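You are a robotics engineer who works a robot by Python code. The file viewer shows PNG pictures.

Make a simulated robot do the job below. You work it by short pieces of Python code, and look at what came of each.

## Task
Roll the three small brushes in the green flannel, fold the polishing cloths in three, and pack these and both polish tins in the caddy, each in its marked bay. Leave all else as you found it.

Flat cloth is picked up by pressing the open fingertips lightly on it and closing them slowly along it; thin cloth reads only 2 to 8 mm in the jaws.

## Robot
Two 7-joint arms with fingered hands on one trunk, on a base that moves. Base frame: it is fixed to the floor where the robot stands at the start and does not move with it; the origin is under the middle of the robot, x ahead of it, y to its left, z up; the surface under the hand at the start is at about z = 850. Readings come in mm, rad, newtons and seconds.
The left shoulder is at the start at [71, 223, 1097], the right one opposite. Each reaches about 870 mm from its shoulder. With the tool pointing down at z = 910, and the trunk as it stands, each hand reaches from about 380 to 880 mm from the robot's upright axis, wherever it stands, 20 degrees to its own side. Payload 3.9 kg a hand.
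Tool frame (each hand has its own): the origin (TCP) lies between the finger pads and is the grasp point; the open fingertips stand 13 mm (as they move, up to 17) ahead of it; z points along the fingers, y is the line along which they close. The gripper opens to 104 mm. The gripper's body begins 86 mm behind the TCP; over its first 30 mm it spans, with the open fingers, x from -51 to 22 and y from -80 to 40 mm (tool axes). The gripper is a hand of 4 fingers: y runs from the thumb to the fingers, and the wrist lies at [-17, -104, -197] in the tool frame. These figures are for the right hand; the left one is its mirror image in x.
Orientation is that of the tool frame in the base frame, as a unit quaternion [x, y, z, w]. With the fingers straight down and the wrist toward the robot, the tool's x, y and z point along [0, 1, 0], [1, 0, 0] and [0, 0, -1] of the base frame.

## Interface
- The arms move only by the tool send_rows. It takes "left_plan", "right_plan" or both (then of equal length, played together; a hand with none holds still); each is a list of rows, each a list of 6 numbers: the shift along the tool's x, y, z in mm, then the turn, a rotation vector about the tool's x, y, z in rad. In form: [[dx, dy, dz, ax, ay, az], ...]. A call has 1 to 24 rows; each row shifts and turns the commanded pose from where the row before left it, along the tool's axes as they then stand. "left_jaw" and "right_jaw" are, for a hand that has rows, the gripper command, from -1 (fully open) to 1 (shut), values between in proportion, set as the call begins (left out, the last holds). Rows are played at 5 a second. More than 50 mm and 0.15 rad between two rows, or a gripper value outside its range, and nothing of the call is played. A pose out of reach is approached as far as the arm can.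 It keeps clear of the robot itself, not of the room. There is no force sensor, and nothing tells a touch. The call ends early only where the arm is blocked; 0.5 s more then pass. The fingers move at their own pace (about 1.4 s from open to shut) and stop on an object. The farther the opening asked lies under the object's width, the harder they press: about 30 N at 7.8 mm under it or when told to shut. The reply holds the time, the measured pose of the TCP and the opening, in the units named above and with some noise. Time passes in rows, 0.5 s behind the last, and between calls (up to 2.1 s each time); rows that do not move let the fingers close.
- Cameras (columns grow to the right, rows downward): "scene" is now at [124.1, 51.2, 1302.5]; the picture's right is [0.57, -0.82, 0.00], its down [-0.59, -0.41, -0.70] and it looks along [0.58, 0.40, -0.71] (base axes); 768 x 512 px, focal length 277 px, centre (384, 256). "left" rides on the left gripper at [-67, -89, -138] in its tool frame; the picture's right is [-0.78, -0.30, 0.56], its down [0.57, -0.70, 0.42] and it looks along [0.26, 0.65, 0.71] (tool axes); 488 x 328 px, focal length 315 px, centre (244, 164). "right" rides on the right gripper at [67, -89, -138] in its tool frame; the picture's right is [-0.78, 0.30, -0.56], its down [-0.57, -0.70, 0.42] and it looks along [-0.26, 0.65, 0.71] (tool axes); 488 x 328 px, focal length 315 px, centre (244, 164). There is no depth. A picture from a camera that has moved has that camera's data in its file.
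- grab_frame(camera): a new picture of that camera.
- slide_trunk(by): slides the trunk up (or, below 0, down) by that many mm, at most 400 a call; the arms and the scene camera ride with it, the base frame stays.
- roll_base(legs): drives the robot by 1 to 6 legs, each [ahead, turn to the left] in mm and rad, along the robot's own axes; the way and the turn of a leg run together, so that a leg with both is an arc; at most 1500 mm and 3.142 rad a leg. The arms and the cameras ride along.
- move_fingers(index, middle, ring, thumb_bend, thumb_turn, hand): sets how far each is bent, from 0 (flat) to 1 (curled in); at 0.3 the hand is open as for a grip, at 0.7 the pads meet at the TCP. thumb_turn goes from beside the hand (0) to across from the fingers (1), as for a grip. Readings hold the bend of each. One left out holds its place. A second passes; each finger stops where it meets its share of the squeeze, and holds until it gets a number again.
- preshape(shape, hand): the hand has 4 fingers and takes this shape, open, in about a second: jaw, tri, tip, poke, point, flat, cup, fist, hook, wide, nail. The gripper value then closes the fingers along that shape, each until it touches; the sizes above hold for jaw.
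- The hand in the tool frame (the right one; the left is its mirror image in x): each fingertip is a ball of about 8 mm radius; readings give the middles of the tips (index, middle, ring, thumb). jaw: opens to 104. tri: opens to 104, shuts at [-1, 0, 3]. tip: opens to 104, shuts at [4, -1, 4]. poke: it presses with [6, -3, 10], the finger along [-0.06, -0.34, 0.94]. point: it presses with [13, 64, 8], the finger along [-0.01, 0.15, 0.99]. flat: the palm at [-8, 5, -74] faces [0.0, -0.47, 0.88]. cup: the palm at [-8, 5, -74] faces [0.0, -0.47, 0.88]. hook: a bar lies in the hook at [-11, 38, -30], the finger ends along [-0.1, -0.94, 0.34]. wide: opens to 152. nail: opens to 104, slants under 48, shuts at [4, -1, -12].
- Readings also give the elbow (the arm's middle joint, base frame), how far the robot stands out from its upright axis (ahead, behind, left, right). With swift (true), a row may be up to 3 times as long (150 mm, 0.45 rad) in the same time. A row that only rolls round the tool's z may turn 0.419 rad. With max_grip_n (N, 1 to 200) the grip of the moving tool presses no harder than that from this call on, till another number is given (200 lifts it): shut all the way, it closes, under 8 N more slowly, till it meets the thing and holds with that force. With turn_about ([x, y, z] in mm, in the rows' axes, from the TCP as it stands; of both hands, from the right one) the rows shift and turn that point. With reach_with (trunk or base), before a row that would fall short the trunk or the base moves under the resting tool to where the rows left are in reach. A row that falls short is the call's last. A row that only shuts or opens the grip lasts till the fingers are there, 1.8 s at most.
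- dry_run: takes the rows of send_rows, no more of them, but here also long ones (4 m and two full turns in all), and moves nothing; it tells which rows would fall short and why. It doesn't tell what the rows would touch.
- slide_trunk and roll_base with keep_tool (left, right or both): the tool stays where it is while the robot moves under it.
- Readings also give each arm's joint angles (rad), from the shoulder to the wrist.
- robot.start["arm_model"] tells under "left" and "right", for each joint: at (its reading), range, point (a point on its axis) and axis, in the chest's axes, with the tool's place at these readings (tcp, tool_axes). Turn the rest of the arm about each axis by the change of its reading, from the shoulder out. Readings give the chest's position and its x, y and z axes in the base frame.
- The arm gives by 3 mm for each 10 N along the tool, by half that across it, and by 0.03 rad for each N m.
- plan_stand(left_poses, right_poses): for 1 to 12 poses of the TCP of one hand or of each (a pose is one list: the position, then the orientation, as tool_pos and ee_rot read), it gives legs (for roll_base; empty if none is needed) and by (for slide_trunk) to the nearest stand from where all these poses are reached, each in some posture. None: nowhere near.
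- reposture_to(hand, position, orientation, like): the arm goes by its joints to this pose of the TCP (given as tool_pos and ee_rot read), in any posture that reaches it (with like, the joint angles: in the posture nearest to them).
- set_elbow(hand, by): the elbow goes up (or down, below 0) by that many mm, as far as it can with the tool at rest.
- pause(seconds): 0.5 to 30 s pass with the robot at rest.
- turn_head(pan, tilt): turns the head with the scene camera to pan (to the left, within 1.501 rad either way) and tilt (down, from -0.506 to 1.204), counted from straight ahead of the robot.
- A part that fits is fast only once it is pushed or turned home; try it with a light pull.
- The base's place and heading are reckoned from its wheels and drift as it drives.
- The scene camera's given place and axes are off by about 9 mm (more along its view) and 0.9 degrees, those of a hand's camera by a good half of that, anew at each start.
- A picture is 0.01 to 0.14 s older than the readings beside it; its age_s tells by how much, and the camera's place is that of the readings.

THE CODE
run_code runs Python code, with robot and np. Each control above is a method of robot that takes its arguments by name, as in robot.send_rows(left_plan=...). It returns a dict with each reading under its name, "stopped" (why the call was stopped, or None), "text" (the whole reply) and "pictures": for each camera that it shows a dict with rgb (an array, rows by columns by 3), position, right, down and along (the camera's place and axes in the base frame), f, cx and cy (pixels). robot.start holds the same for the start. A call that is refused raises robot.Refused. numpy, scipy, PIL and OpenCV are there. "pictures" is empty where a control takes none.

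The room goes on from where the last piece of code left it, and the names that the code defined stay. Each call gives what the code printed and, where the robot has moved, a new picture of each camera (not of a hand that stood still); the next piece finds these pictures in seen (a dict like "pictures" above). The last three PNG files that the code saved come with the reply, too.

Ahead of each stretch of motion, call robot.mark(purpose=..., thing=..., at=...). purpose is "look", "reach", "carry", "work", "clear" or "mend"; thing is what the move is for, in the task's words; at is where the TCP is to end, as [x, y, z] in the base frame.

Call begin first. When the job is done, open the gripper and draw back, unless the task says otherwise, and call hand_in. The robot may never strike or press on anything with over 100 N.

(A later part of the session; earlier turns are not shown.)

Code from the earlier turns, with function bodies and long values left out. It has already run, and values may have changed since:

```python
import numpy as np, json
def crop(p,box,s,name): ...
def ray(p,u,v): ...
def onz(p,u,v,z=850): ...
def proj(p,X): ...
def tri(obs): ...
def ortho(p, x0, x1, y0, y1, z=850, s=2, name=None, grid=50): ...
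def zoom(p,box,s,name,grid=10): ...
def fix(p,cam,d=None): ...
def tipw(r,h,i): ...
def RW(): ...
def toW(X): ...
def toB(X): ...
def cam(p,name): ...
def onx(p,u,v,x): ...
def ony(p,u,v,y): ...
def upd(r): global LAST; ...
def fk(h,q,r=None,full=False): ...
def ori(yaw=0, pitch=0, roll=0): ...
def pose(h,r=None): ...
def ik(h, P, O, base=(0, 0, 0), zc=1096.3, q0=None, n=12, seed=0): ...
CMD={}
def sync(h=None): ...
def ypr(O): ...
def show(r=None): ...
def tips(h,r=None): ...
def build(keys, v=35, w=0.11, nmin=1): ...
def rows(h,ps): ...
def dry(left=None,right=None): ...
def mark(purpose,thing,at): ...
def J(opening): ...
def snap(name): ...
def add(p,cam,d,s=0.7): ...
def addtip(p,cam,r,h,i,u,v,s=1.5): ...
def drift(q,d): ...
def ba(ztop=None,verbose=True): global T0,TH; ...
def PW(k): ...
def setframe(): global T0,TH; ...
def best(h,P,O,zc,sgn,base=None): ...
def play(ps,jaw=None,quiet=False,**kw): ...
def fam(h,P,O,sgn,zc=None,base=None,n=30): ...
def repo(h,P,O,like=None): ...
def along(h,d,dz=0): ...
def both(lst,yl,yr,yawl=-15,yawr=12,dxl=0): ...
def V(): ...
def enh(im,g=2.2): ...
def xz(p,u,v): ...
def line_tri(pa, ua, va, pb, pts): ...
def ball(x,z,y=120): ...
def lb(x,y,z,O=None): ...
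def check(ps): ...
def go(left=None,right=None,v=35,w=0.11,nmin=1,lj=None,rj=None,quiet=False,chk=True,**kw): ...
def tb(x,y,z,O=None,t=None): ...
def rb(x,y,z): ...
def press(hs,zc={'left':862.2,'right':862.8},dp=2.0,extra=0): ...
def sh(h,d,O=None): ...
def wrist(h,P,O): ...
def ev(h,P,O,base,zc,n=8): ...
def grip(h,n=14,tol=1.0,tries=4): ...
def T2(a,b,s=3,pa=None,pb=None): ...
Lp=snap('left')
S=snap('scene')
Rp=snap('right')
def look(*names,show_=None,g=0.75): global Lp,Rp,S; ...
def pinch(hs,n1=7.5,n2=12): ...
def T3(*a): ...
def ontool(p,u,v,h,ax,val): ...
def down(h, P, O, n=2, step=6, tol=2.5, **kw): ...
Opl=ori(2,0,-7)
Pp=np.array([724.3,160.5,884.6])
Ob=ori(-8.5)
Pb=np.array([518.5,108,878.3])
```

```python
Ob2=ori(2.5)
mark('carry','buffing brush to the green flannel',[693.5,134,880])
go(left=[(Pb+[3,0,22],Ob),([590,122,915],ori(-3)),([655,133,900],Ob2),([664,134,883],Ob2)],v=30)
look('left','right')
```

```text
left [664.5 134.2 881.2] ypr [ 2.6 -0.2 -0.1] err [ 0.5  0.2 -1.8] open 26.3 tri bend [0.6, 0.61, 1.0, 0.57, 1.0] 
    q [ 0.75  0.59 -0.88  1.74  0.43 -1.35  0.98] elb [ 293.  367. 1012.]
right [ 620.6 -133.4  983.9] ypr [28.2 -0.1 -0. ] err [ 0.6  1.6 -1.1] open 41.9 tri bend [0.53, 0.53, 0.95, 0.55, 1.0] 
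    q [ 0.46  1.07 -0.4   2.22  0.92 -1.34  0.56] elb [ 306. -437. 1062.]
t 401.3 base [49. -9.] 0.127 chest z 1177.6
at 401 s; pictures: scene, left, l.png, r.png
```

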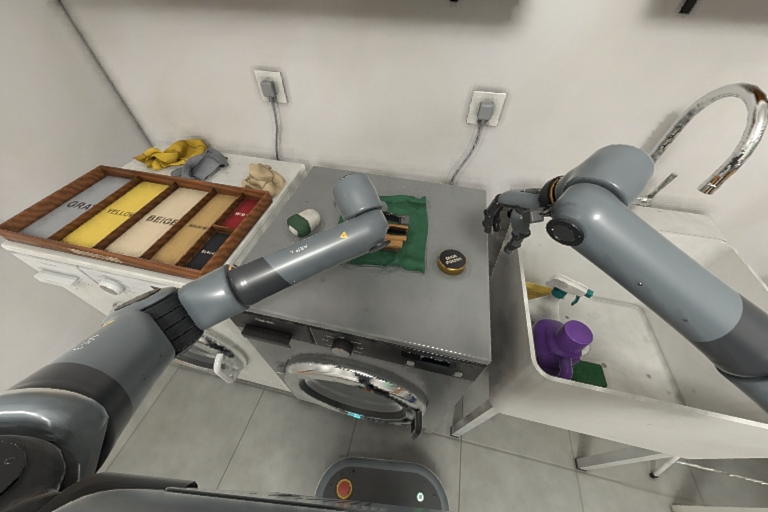

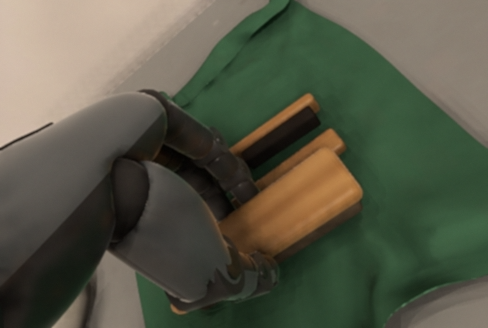

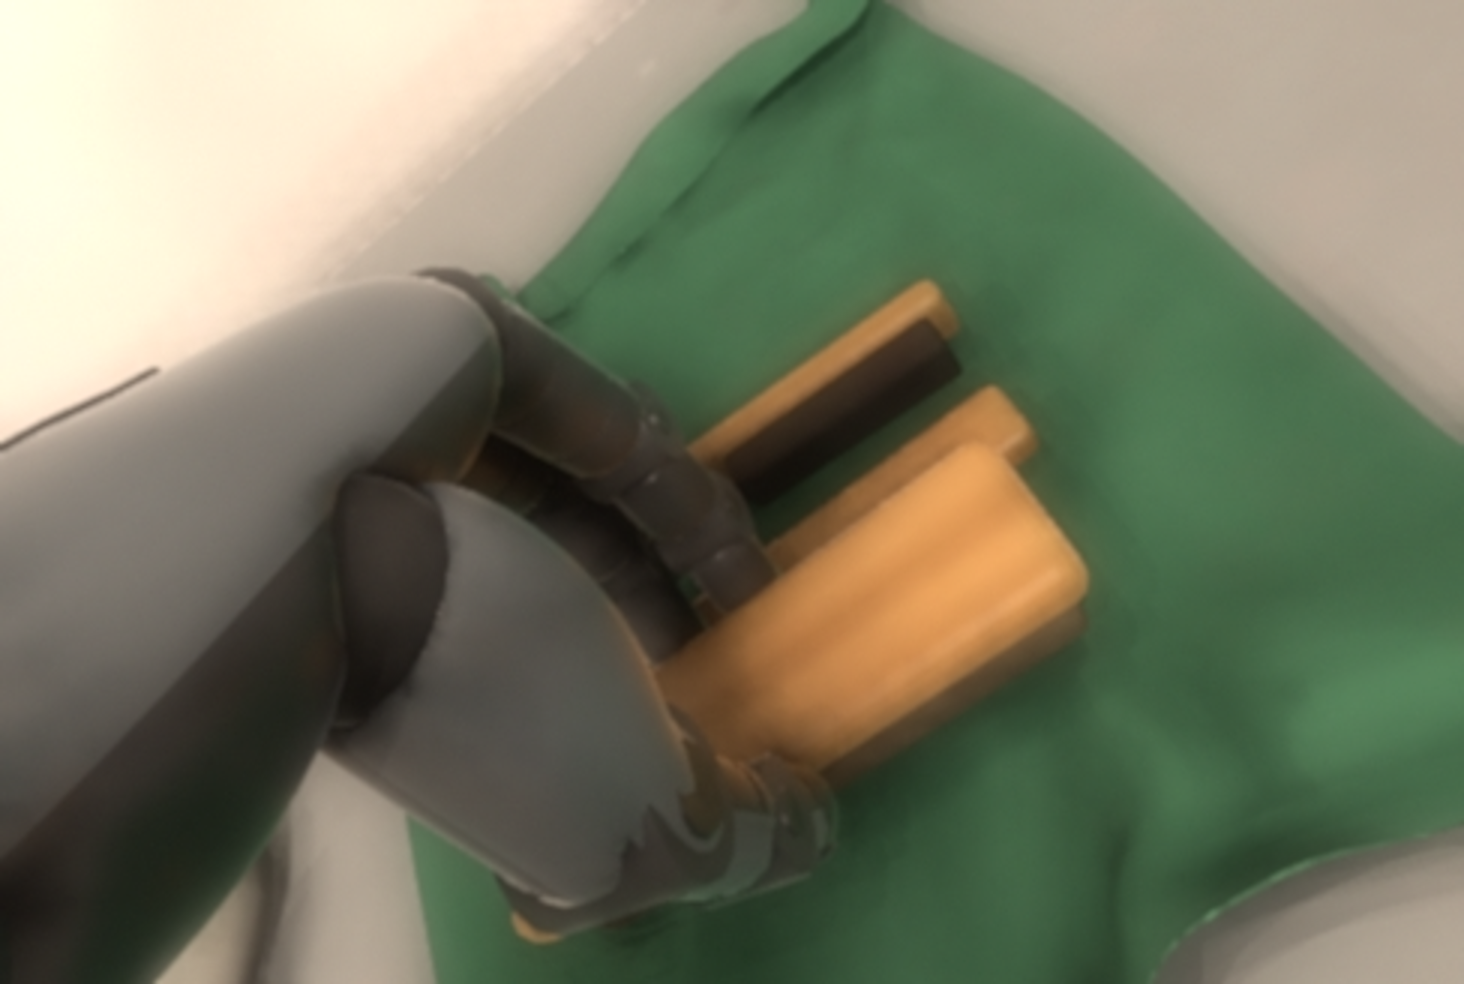

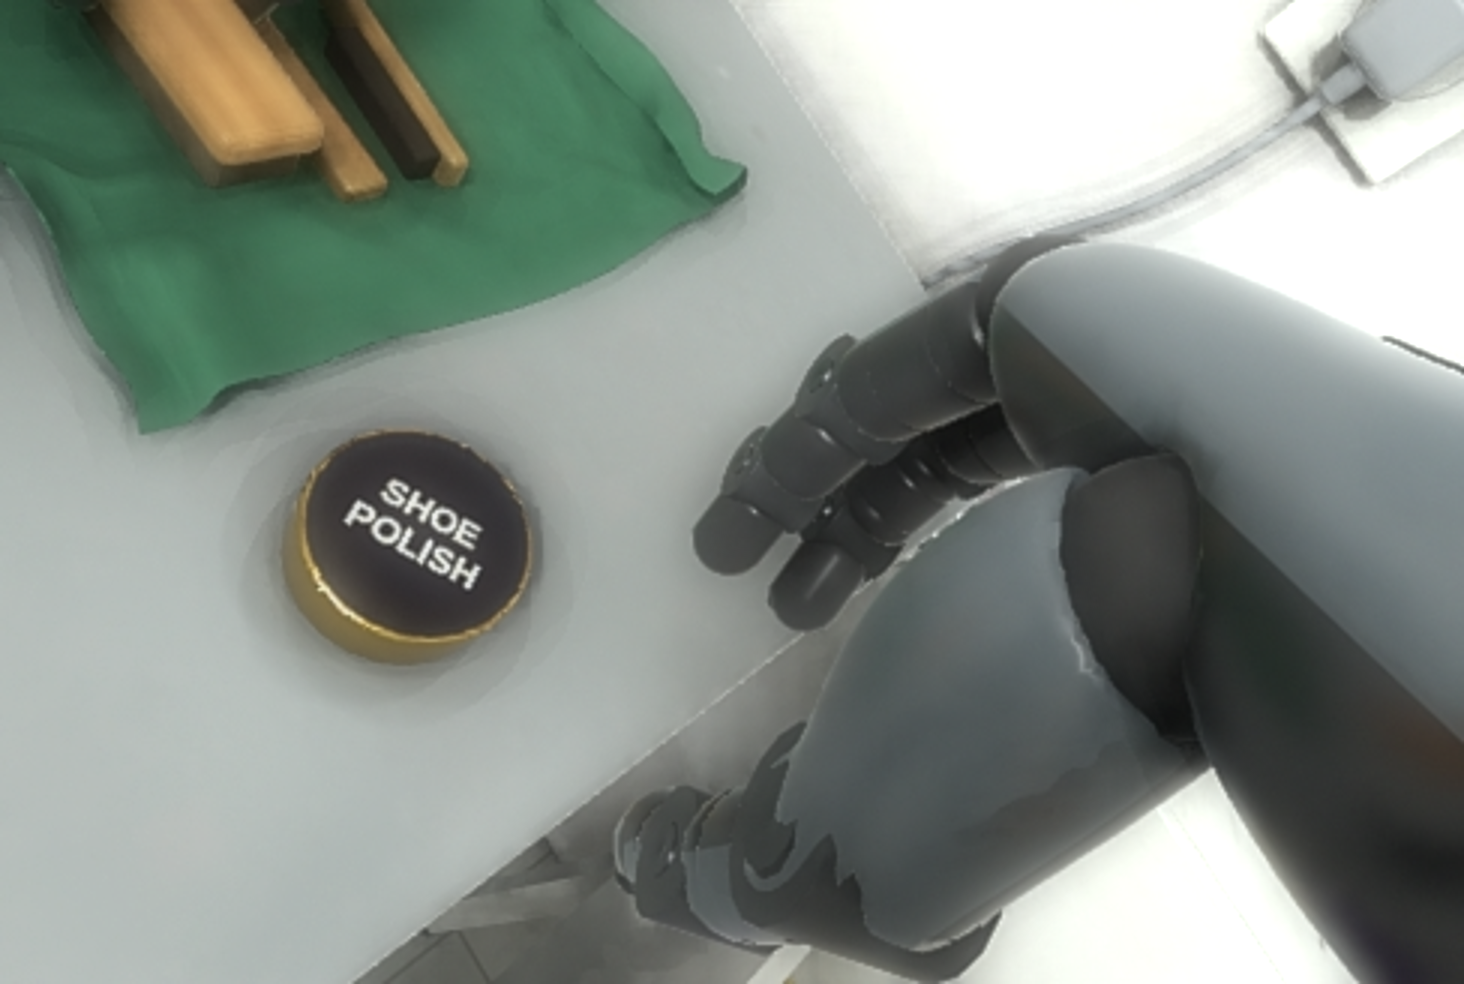

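```python
go(left=[([692,135,883.3],ori(2))],v=7)
look('left','right')
```

```text
left [692.6 135.2 882.8] ypr [ 2.  -0.4  0. ] err [ 0.6  0.2 -0.5] open 26.1 tri bend [0.6, 0.61, 1.0, 0.57, 1.0] 
    q [ 0.81  0.55 -0.87  1.62  0.47 -1.3   0.93] elb [ 310.  355. 1026.]
right [ 620.3 -133.   984.5] ypr [28.2 -0.1 -0. ] err [ 0.3  2.  -0.5] open 41.9 tri bend [0.53, 0.53, 0.95, 0.55, 1.0] 
    q [ 0.46  1.07 -0.4   2.22  0.92 -1.34  0.56] elb [ 306. -437. 1062.]
t 402.7 base [49. -9.] 0.127 chest z 1177.6
at 403 s; pictures: scene, left, l.png, r.png
```

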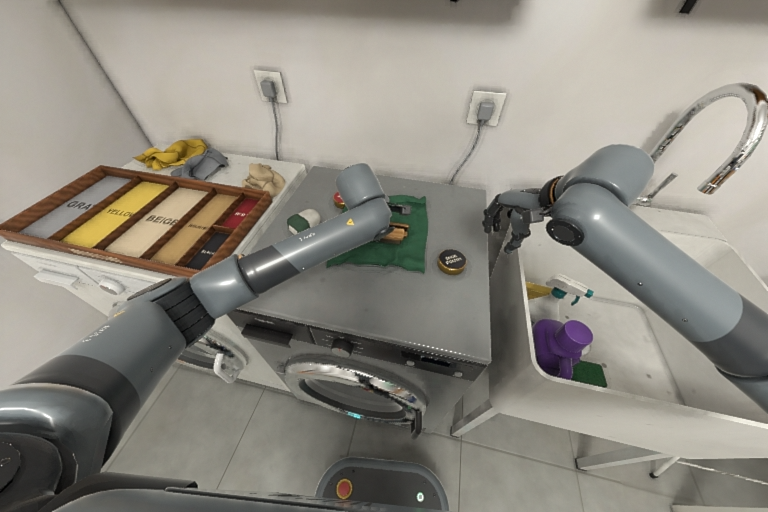

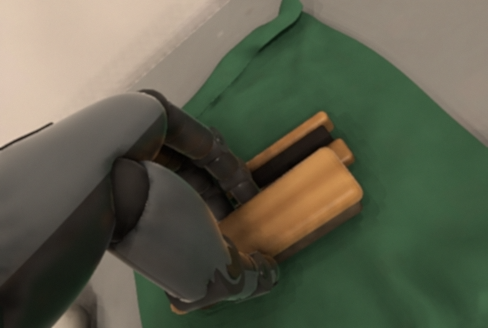

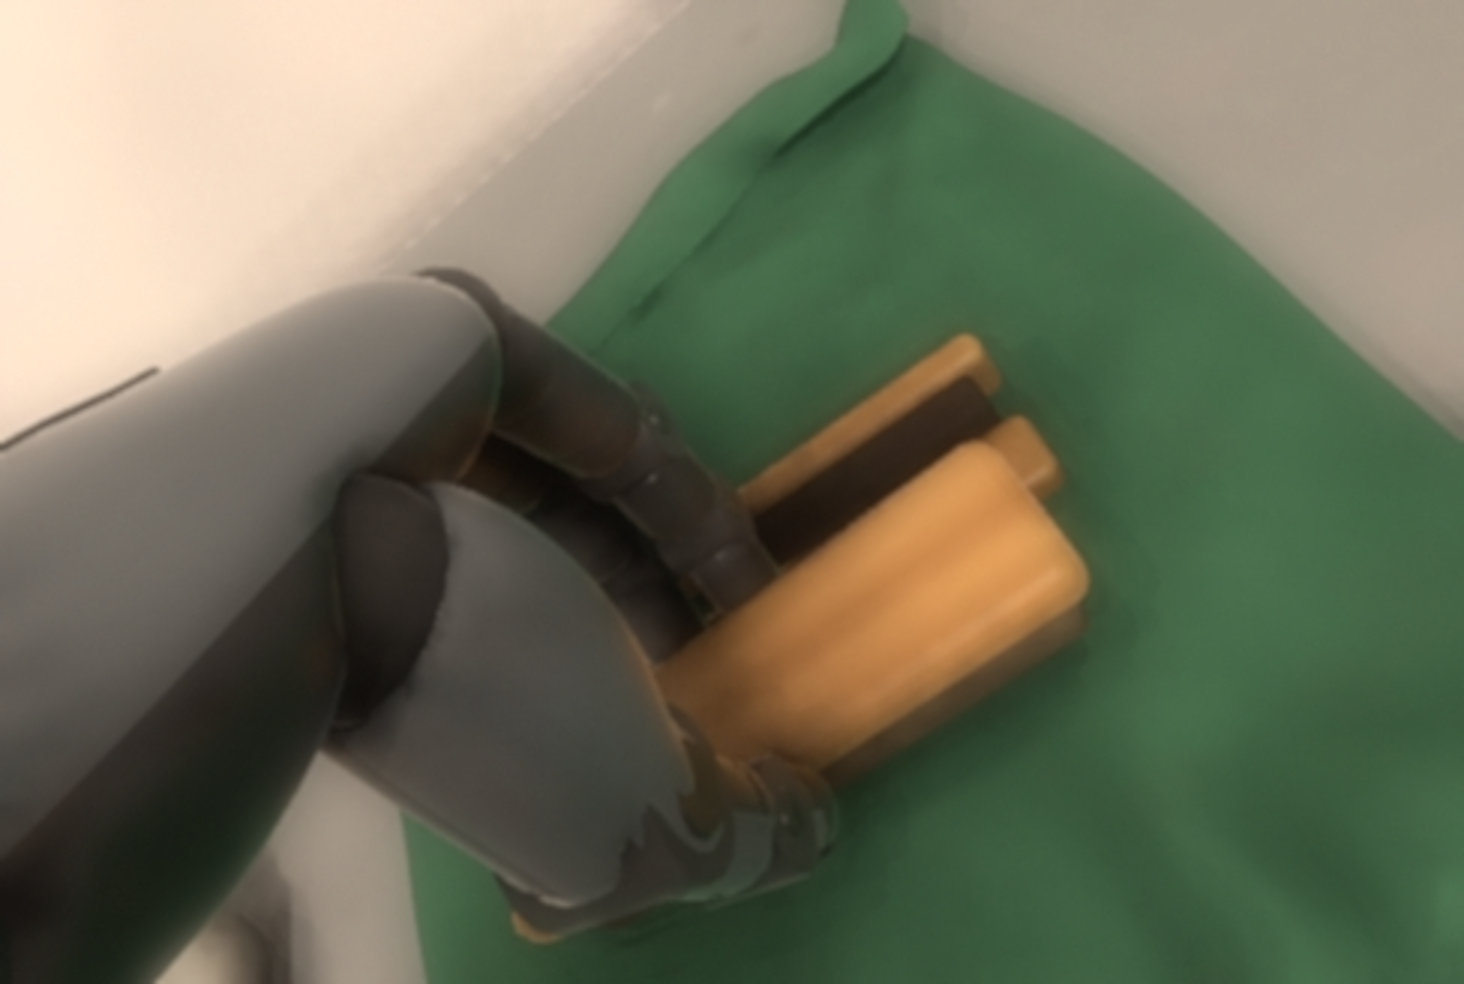

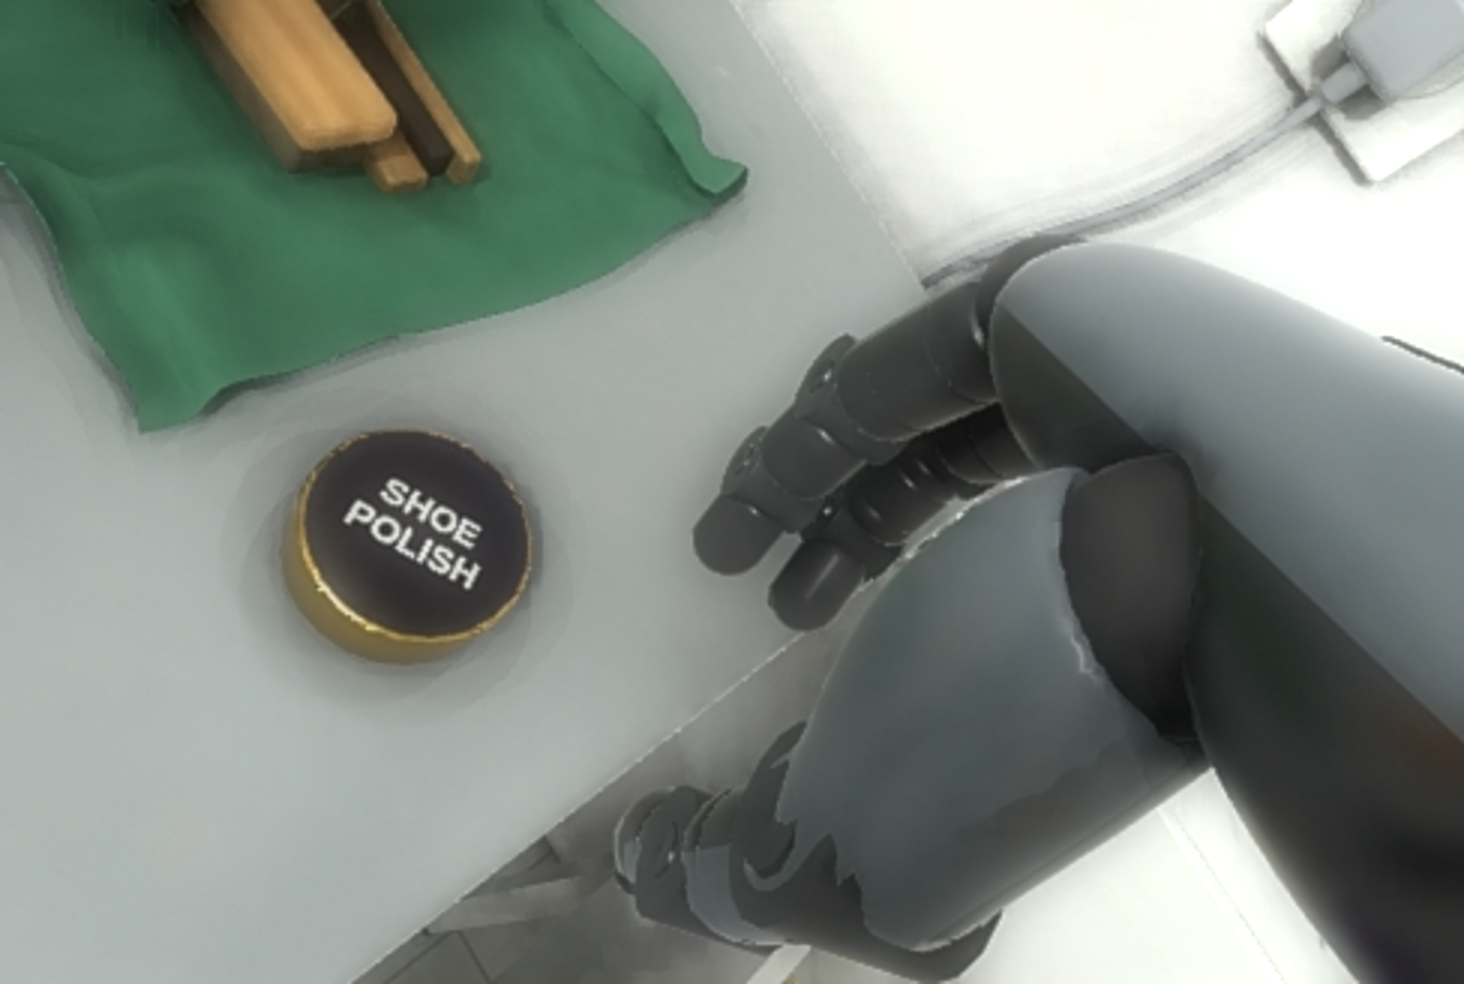

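```python
Pq=np.array([692,135,880.2])
go(left=[(Pq,ori(2))],v=4,quiet=True)
mark('clear','buffing brush',[690,137,915])
go(left=[(Pq,ori(2))],lj=J(46),nmin=3,quiet=True)
mark('reach','near corners of the green flannel',[597,221,862])
OL=ori(-25); OR=ori(40)
go(left=[(Pq+[0,0,26],ori(2)),([650,185,925],ori(-10)),([595,221,905],OL)],
   right=[([620,-110,975],ori(30)),([622,-20,940],ori(36)),([624,32,905],OR)],v=30)
look('scene','left','right')
ortho(S,500,920,-100,330,z=853,s=2.6,name='o.png')
```

```text
left [594.5 223.1 903.9] ypr [-25.1   0.1   0.1] err [-0.5  2.1 -1.1] open 46.4 tri bend [0.52, 0.52, 0.95, 0.52, 1.0] 
    q [ 0.52  0.99 -0.64  2.06  0.89 -1.12  0.39] elb [ 207.  459. 1047.]
right [624.7  33.1 903.5] ypr [40.  -0.3 -0.2] err [ 0.7  1.1 -1.5] open 41.9 tri bend [0.53, 0.53, 0.95, 0.55, 1.0] 
    q [ 0.7   0.68 -0.82  1.95  0.67 -1.25  0.56] elb [ 370. -336. 1020.]
t 406.9 base [49. -9.] 0.127 chest z 1177.3
at 407 s; pictures: scene, right, left, l.png, r.png, o.png
```

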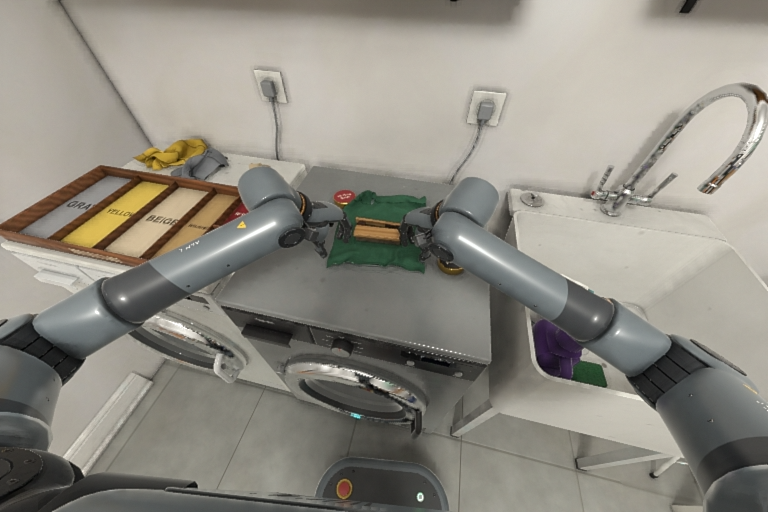

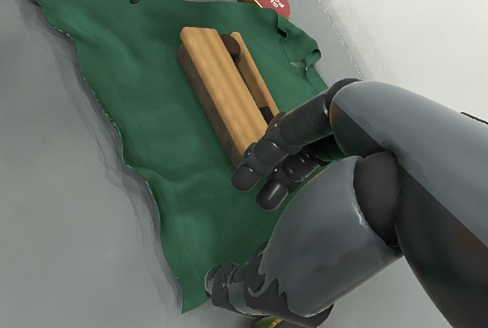

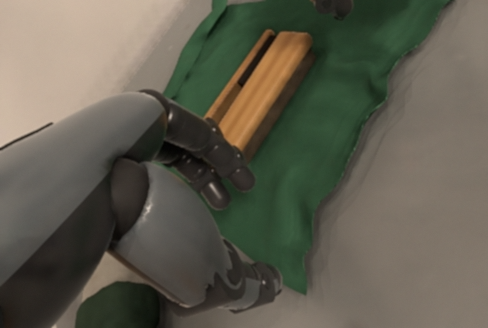

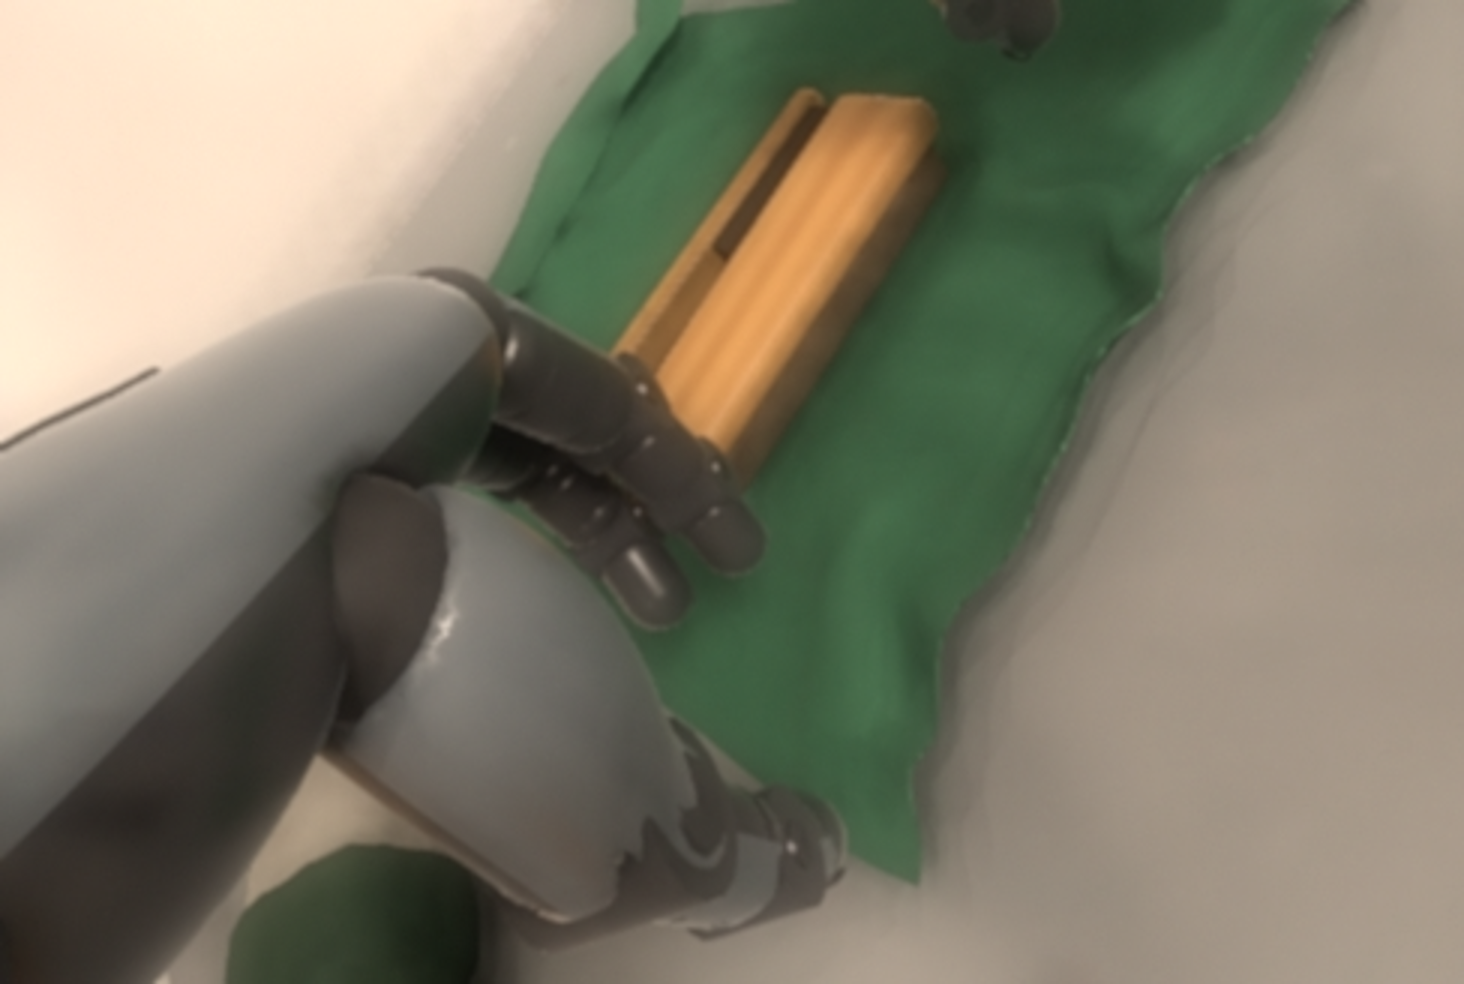

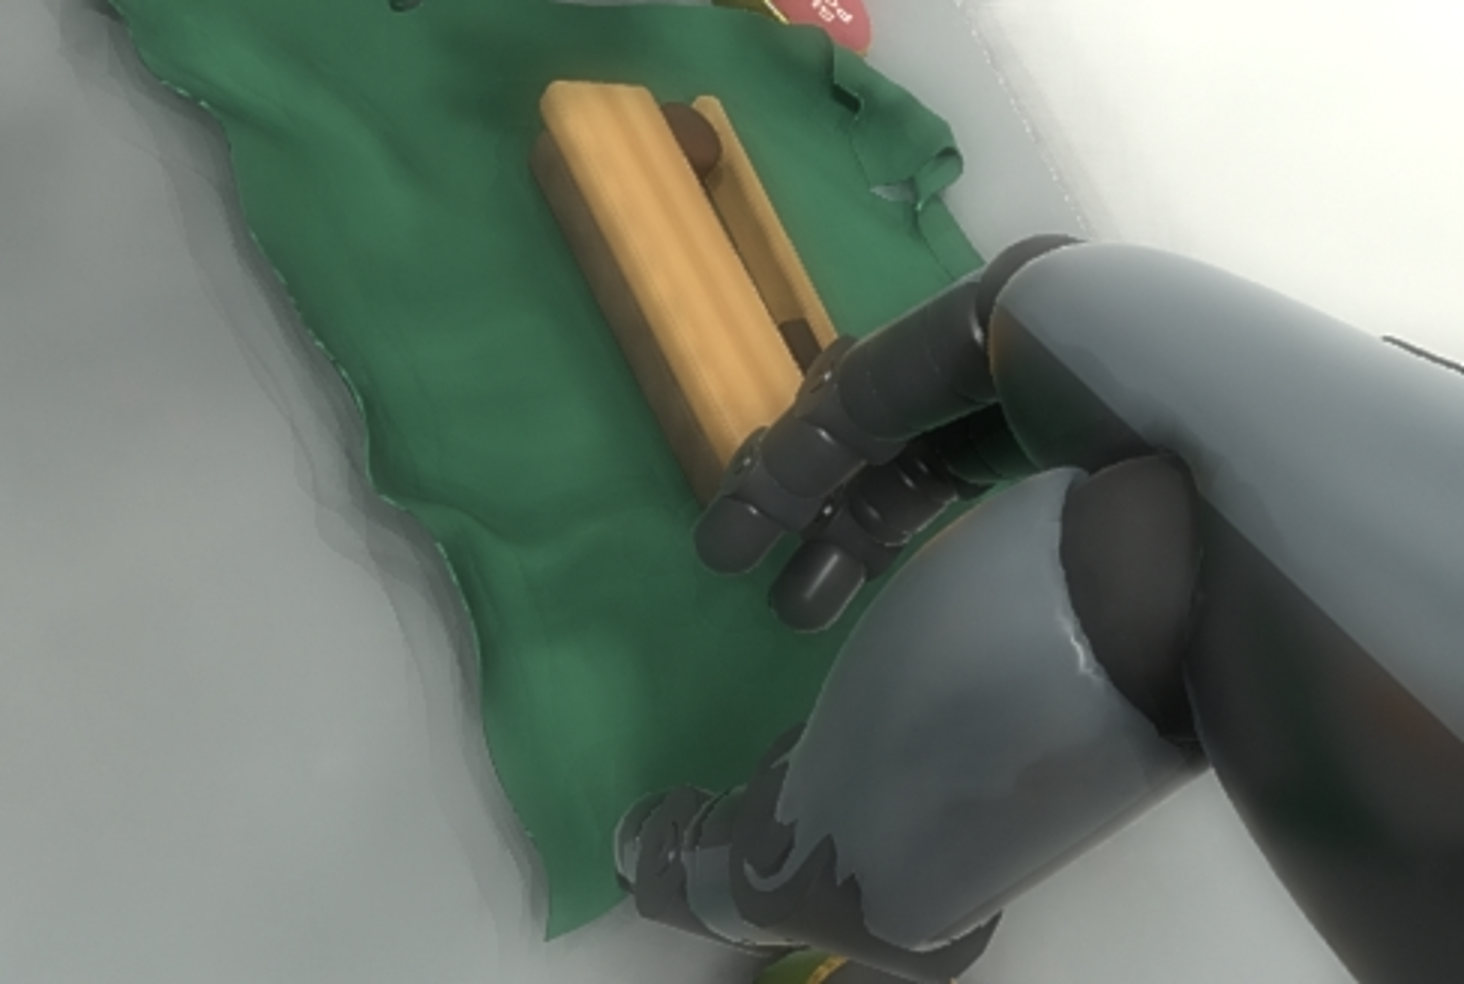

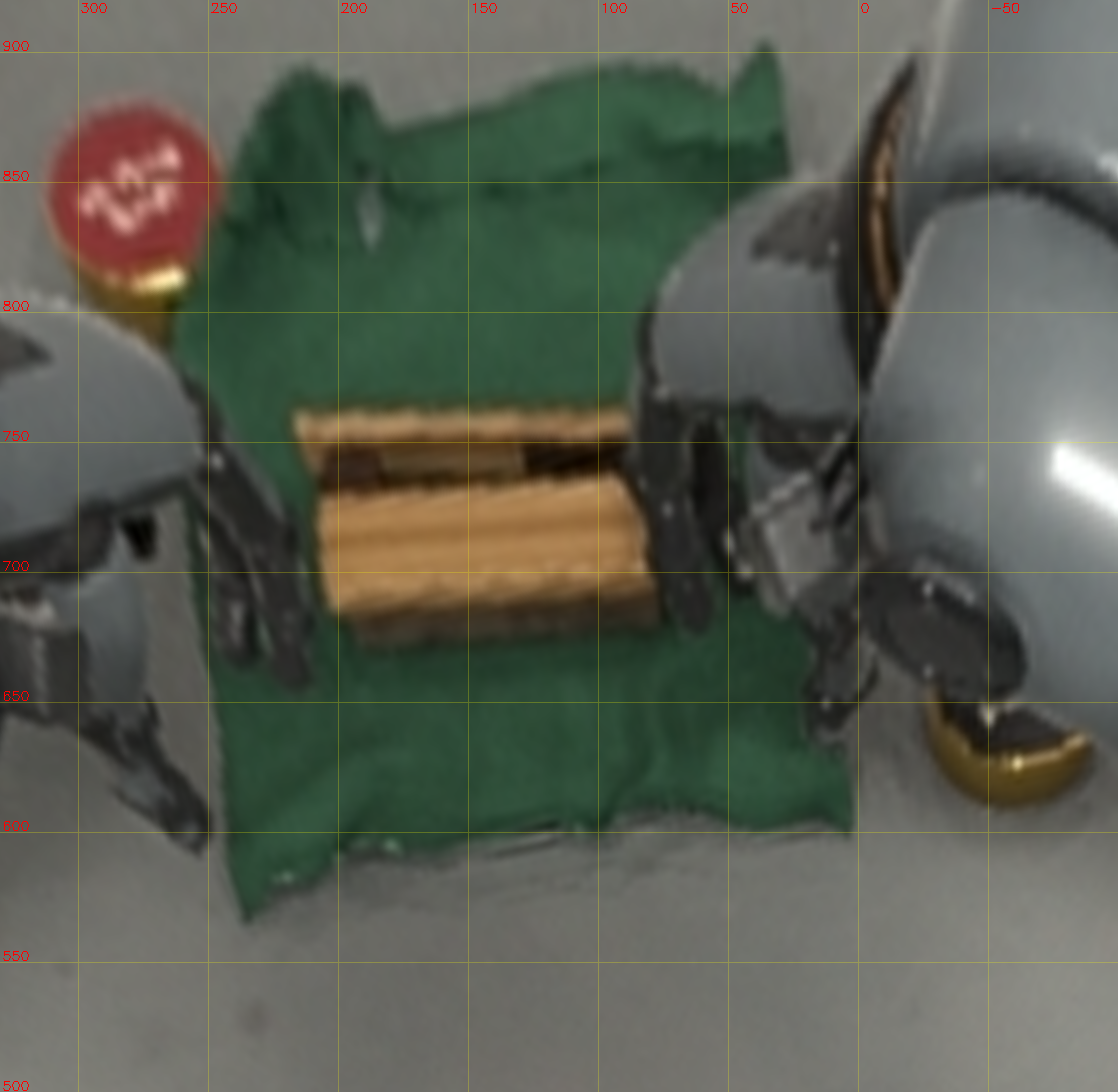

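```python
def o2s(u,v,x1=920,y1=330,s=2.6,z=853,p=None):
    X=np.array([x1-v/s,y1-u/s,z]); return proj(p or S,X)
uC=o2s(245,923); uD=o2s(851,836)
print(uC,uD)
print('C',tri([(S,*uC),(Lp,918/3,883/3)])); print('D',tri([(S,*uD),(Rp,547/3,940/3)]))
edgeR=[(110,0),(135,60),(200,105),(230,150),(245,225),(300,320),(350,390),(370,480),(415,510),(450,570),(478,650),(485,735),(530,830),(547,940)]
edgeL=[(918,883),(913,780),(935,720),(940,640),(1000,570),(1030,520),(1060,430),(1095,360),(1160,300),(1165,230),(1200,175),(1290,100),(1350,0)]
for (u,v) in edgeL[1:-1]:
    try: print((u,v),line_tri(Lp,u/3,v/3,Rp,[(a/3,b/3) for a,b in edgeR]))
    except Exception as e: print(e)
print(tips('left').round(1)); print(tips('right').round(1))
ortho(Rp,560,760,-40,160,z=856,s=4,name='o.png',grid=20)
ortho(Lp,520,720,110,310,z=857,s=4,name='o2.png',grid=20)
```

```text
[326.78136954 267.91361797] [424.05226529 273.92610641]
C (array([564.31456724, 235.53757667, 853.82509827]), [array([-0.1,  0. ]), array([ 0. , -0.2])])
D (array([593.87703678,   4.08091409, 858.02576243]), [array([-0.5,  0.1]), array([1.6, 1.8])])
(913, 780) (array([719.9, 252. , 566.4]), np.float64(0.0))
(935, 720) (array([828. , 227.5, 374.4]), np.float64(0.0))
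(940, 640) (array([593.1, 191.5, 852.3]), np.float64(4.09))
(1000, 570) (array([584.9, 171.9, 863. ]), np.float64(0.0))
(1030, 520) (array([580.9, 161. , 872. ]), np.float64(0.04))
(1060, 430) (array([568.9, 150.8, 903. ]), np.float64(0.0))
(1095, 360) (array([564.3, 141.2, 914.2]), np.float64(0.0))
(1160, 300) (array([550.9, 136.8, 931.2]), np.float64(0.0))
(1165, 230) (array([555.2, 127.6, 933.9]), np.float64(0.06))
(1200, 175) (array([551.3, 122.7, 940.8]), np.float64(0.02))
(1290, 100) (array([596.2,  41.4, 858.2]), np.float64(0.0))
[[618.6 201.  900.2]
 [627.3 219.  899.8]
 [600.5 253.2 957.6]
 [565.9 236.8 901.1]]
[[642.   59.4 898.9]
 [655.3  43.6 899.6]
 [638.8   6.2 957.4]
 [600.8  12.7 900.3]]
at 407 s; pictures: o.png, o2.png
```

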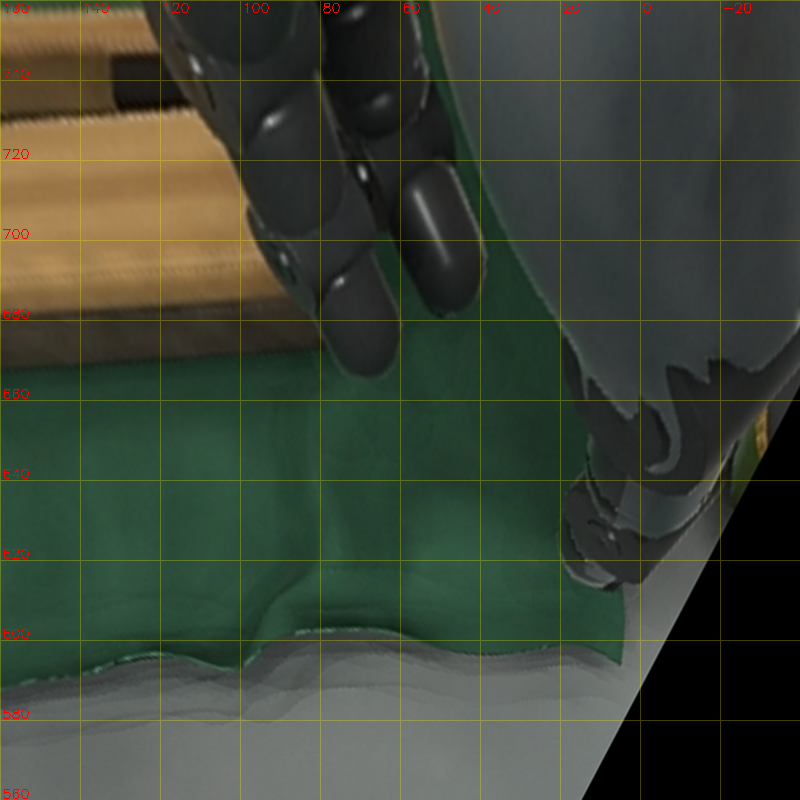

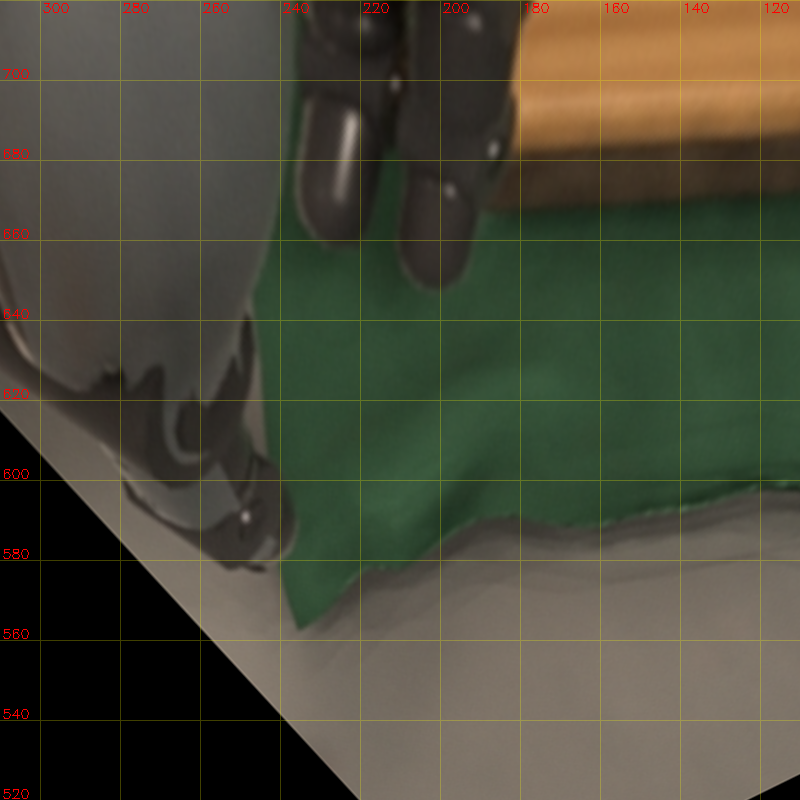

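```python
OL=ori(-25,3.5); OR=ori(45,3.5)
PL=np.array([575.7+0.5,229.6-1.5,869]); PR=np.array([604-0.7,14-1,869.5])
go(left=[(PL+[2,-1,12],OL),(PL,OL)],right=[(PR+[2,2,12],OR),(PR,OR)],lj=J(32),rj=J(34),v=14)
print(tips('left').round(1)); print(tips('right').round(1))
look('left','right')
```

```text
left [575.6 229.4 869. ] ypr [-25.1   3.6  -0.2] err [-0.6  1.3  0. ] open 32.0 tri bend [0.57, 0.57, 0.95, 0.56, 1.0] 
    q [ 0.37  1.02 -0.63  2.1   0.78 -0.97  0.39] elb [ 171.  462. 1034.]
right [602.3  13.7 868.3] ypr [45.2  3.1  0.1] err [-1.   0.7 -1.2] open 34.6 tri bend [0.57, 0.57, 0.95, 0.57, 1.0] 
    q [ 0.55  0.76 -0.82  2.03  0.64 -1.09  0.47] elb [ 336. -365. 1004.]
t 408.4 base [49. -9.] 0.127 chest z 1177.3
[[594.8 210.6 865.6]
 [602.9 228.8 865.9]
 [578.7 261.1 922. ]
 [553.6 240.  865.2]]
[[614.5  38.4 865.3]
 [628.3  24.  866.3]
 [616.6 -14.3 921.6]
 [584.1  -4.5 864.5]]
at 408 s; pictures: scene, right, left, l.png, r.png
```

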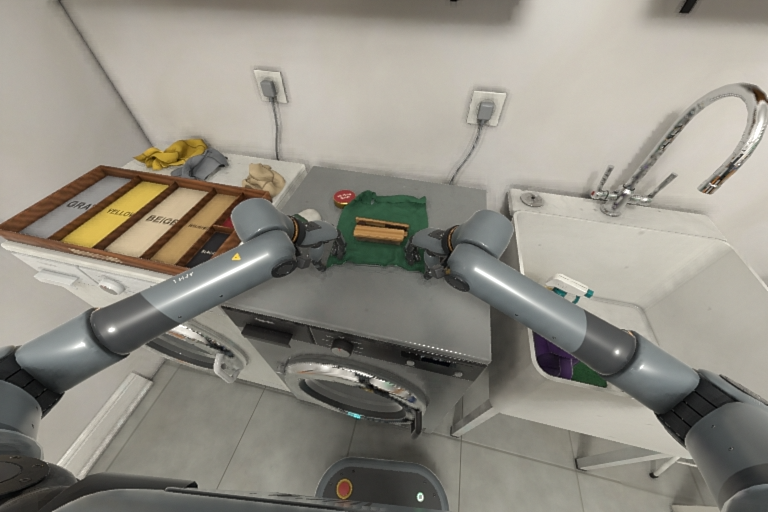

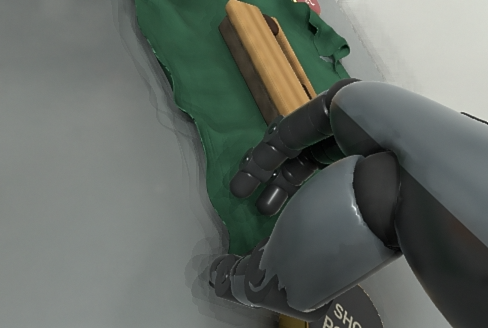

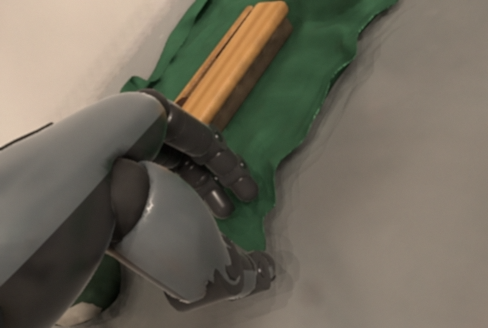

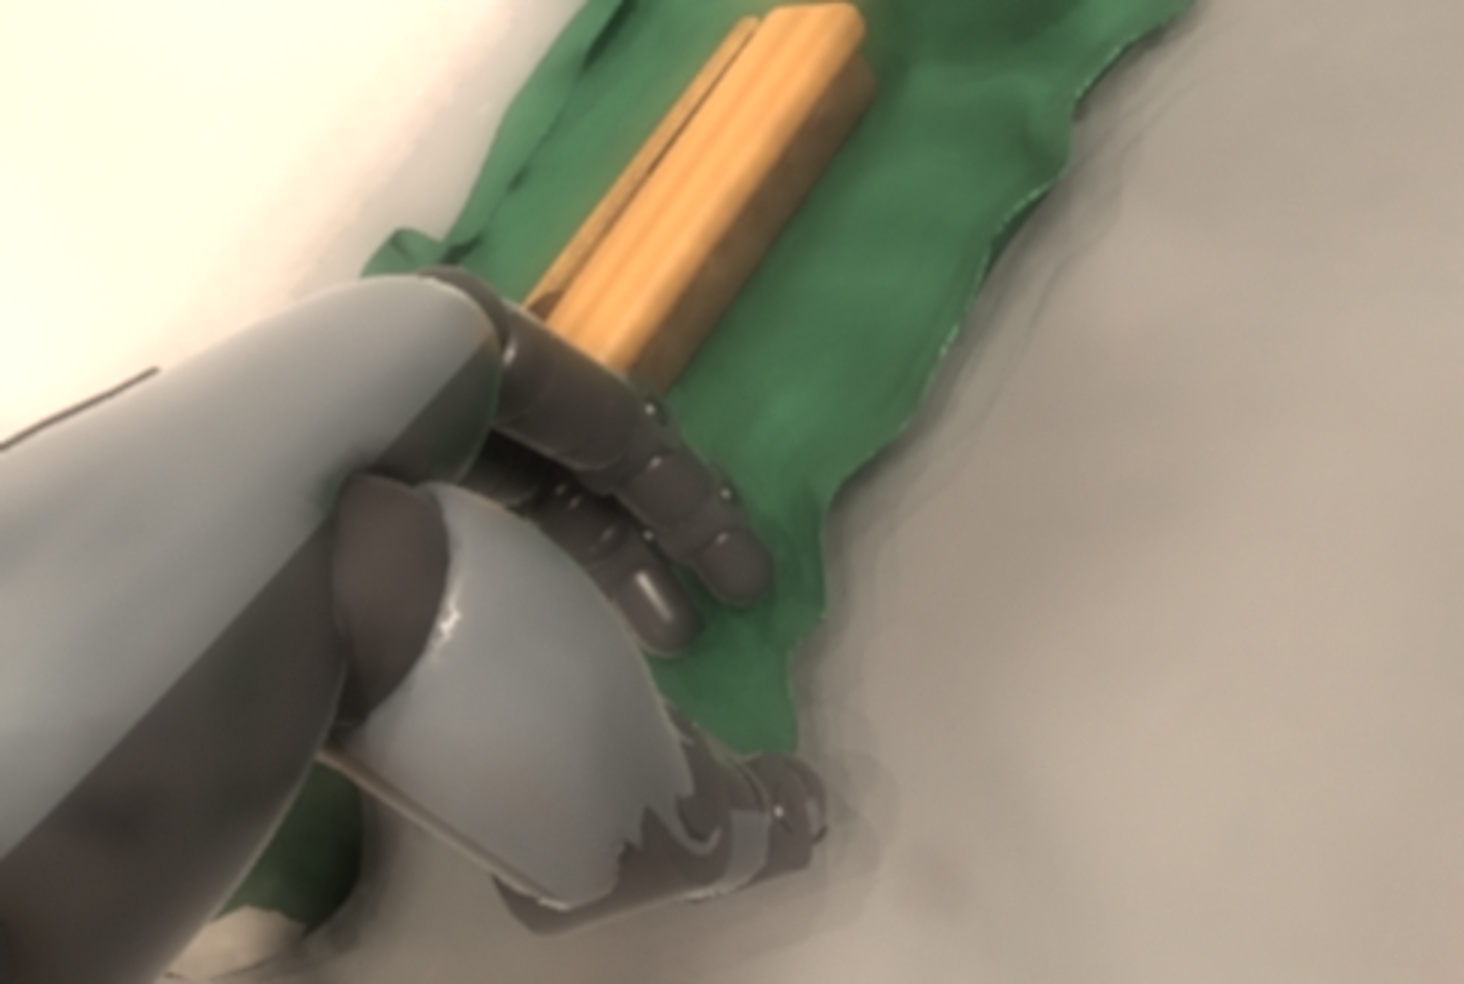

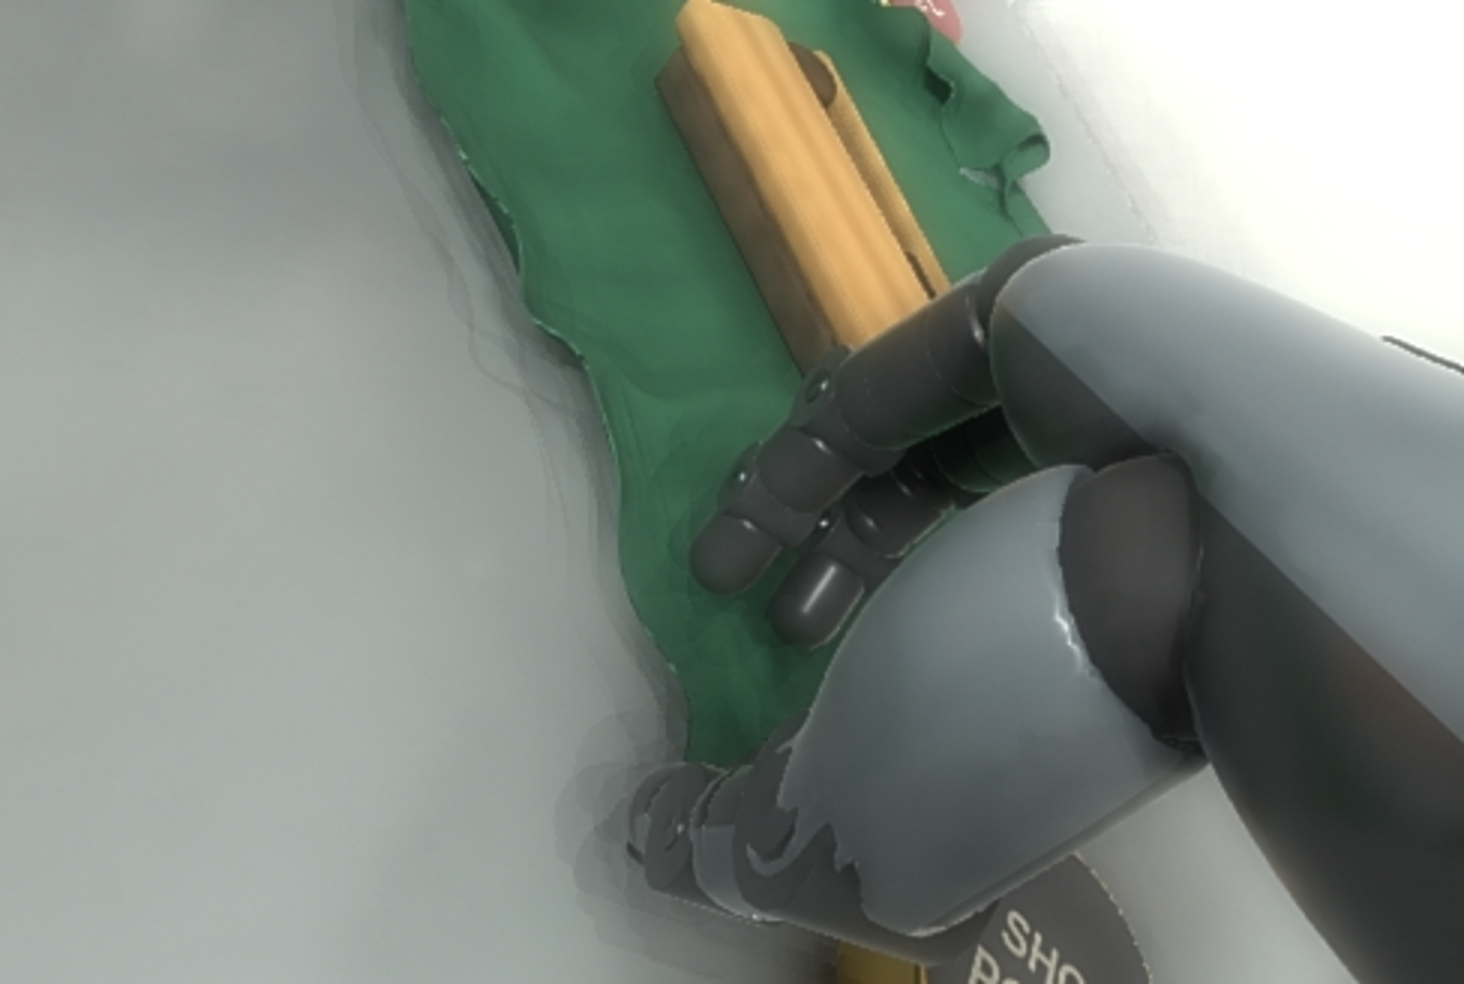

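```python
press(['left','right'],zc={'left':862.4,'right':862.3},dp=1.6)
dL=np.array([np.cos(np.radians(-25)),np.sin(np.radians(-25)),0]); dR=np.array([np.cos(np.radians(45)),np.sin(np.radians(45)),0])
go(left=[(CMD['left'][0]+9*dL,OL)],right=[(CMD['right'][0]+10*dR,OR)],lj=1,rj=1,max_grip_n=7.5,nmin=5)
look('left','right')
```

```text
left [576.3 228.3 866.1] ypr [-25.1   3.6  -0.2] err [0.1 0.2 5.3] open 30.0 tri bend [0.57, 0.57, 0.95, 0.58, 1.0] 
    q [ 0.37  1.01 -0.64  2.09  0.78 -0.97  0.38] elb [ 171.  464. 1033.]
right [603.   13.2 864.7] ypr [45.3  3.2 -0.1] err [-0.3  0.2  2.8] open 34.6 tri bend [0.57, 0.57, 0.95, 0.57, 1.0] 
    q [ 0.55  0.76 -0.82  2.02  0.63 -1.08  0.46] elb [ 334. -364. 1001.]
t 409.7 base [49. -9.] 0.127 chest z 1177.2
left [582.7 224.4 865.1] ypr [-25.1   3.6  -0.2] err [-1.6  0.1  4.3] open 0.0 tri bend [0.71, 0.71, 0.95, 0.7, 1.0] 
    q [ 0.39  0.99 -0.65  2.07  0.78 -0.98  0.38] elb [ 183.  460. 1030.]
right [609.   20.3 865. ] ypr [45.3  3.2 -0.1] err [-1.4  0.3  3.1] open 4.8 tri bend [0.7, 0.69, 0.95, 0.65, 1.0] 
    q [ 0.57  0.74 -0.83  1.98  0.63 -1.08  0.46] elb [ 339. -356. 1006.]
t 411.2 base [49. -9.] 0.127 chest z 1177.0
at 412 s; pictures: scene, right, left, l.png, r.png
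```

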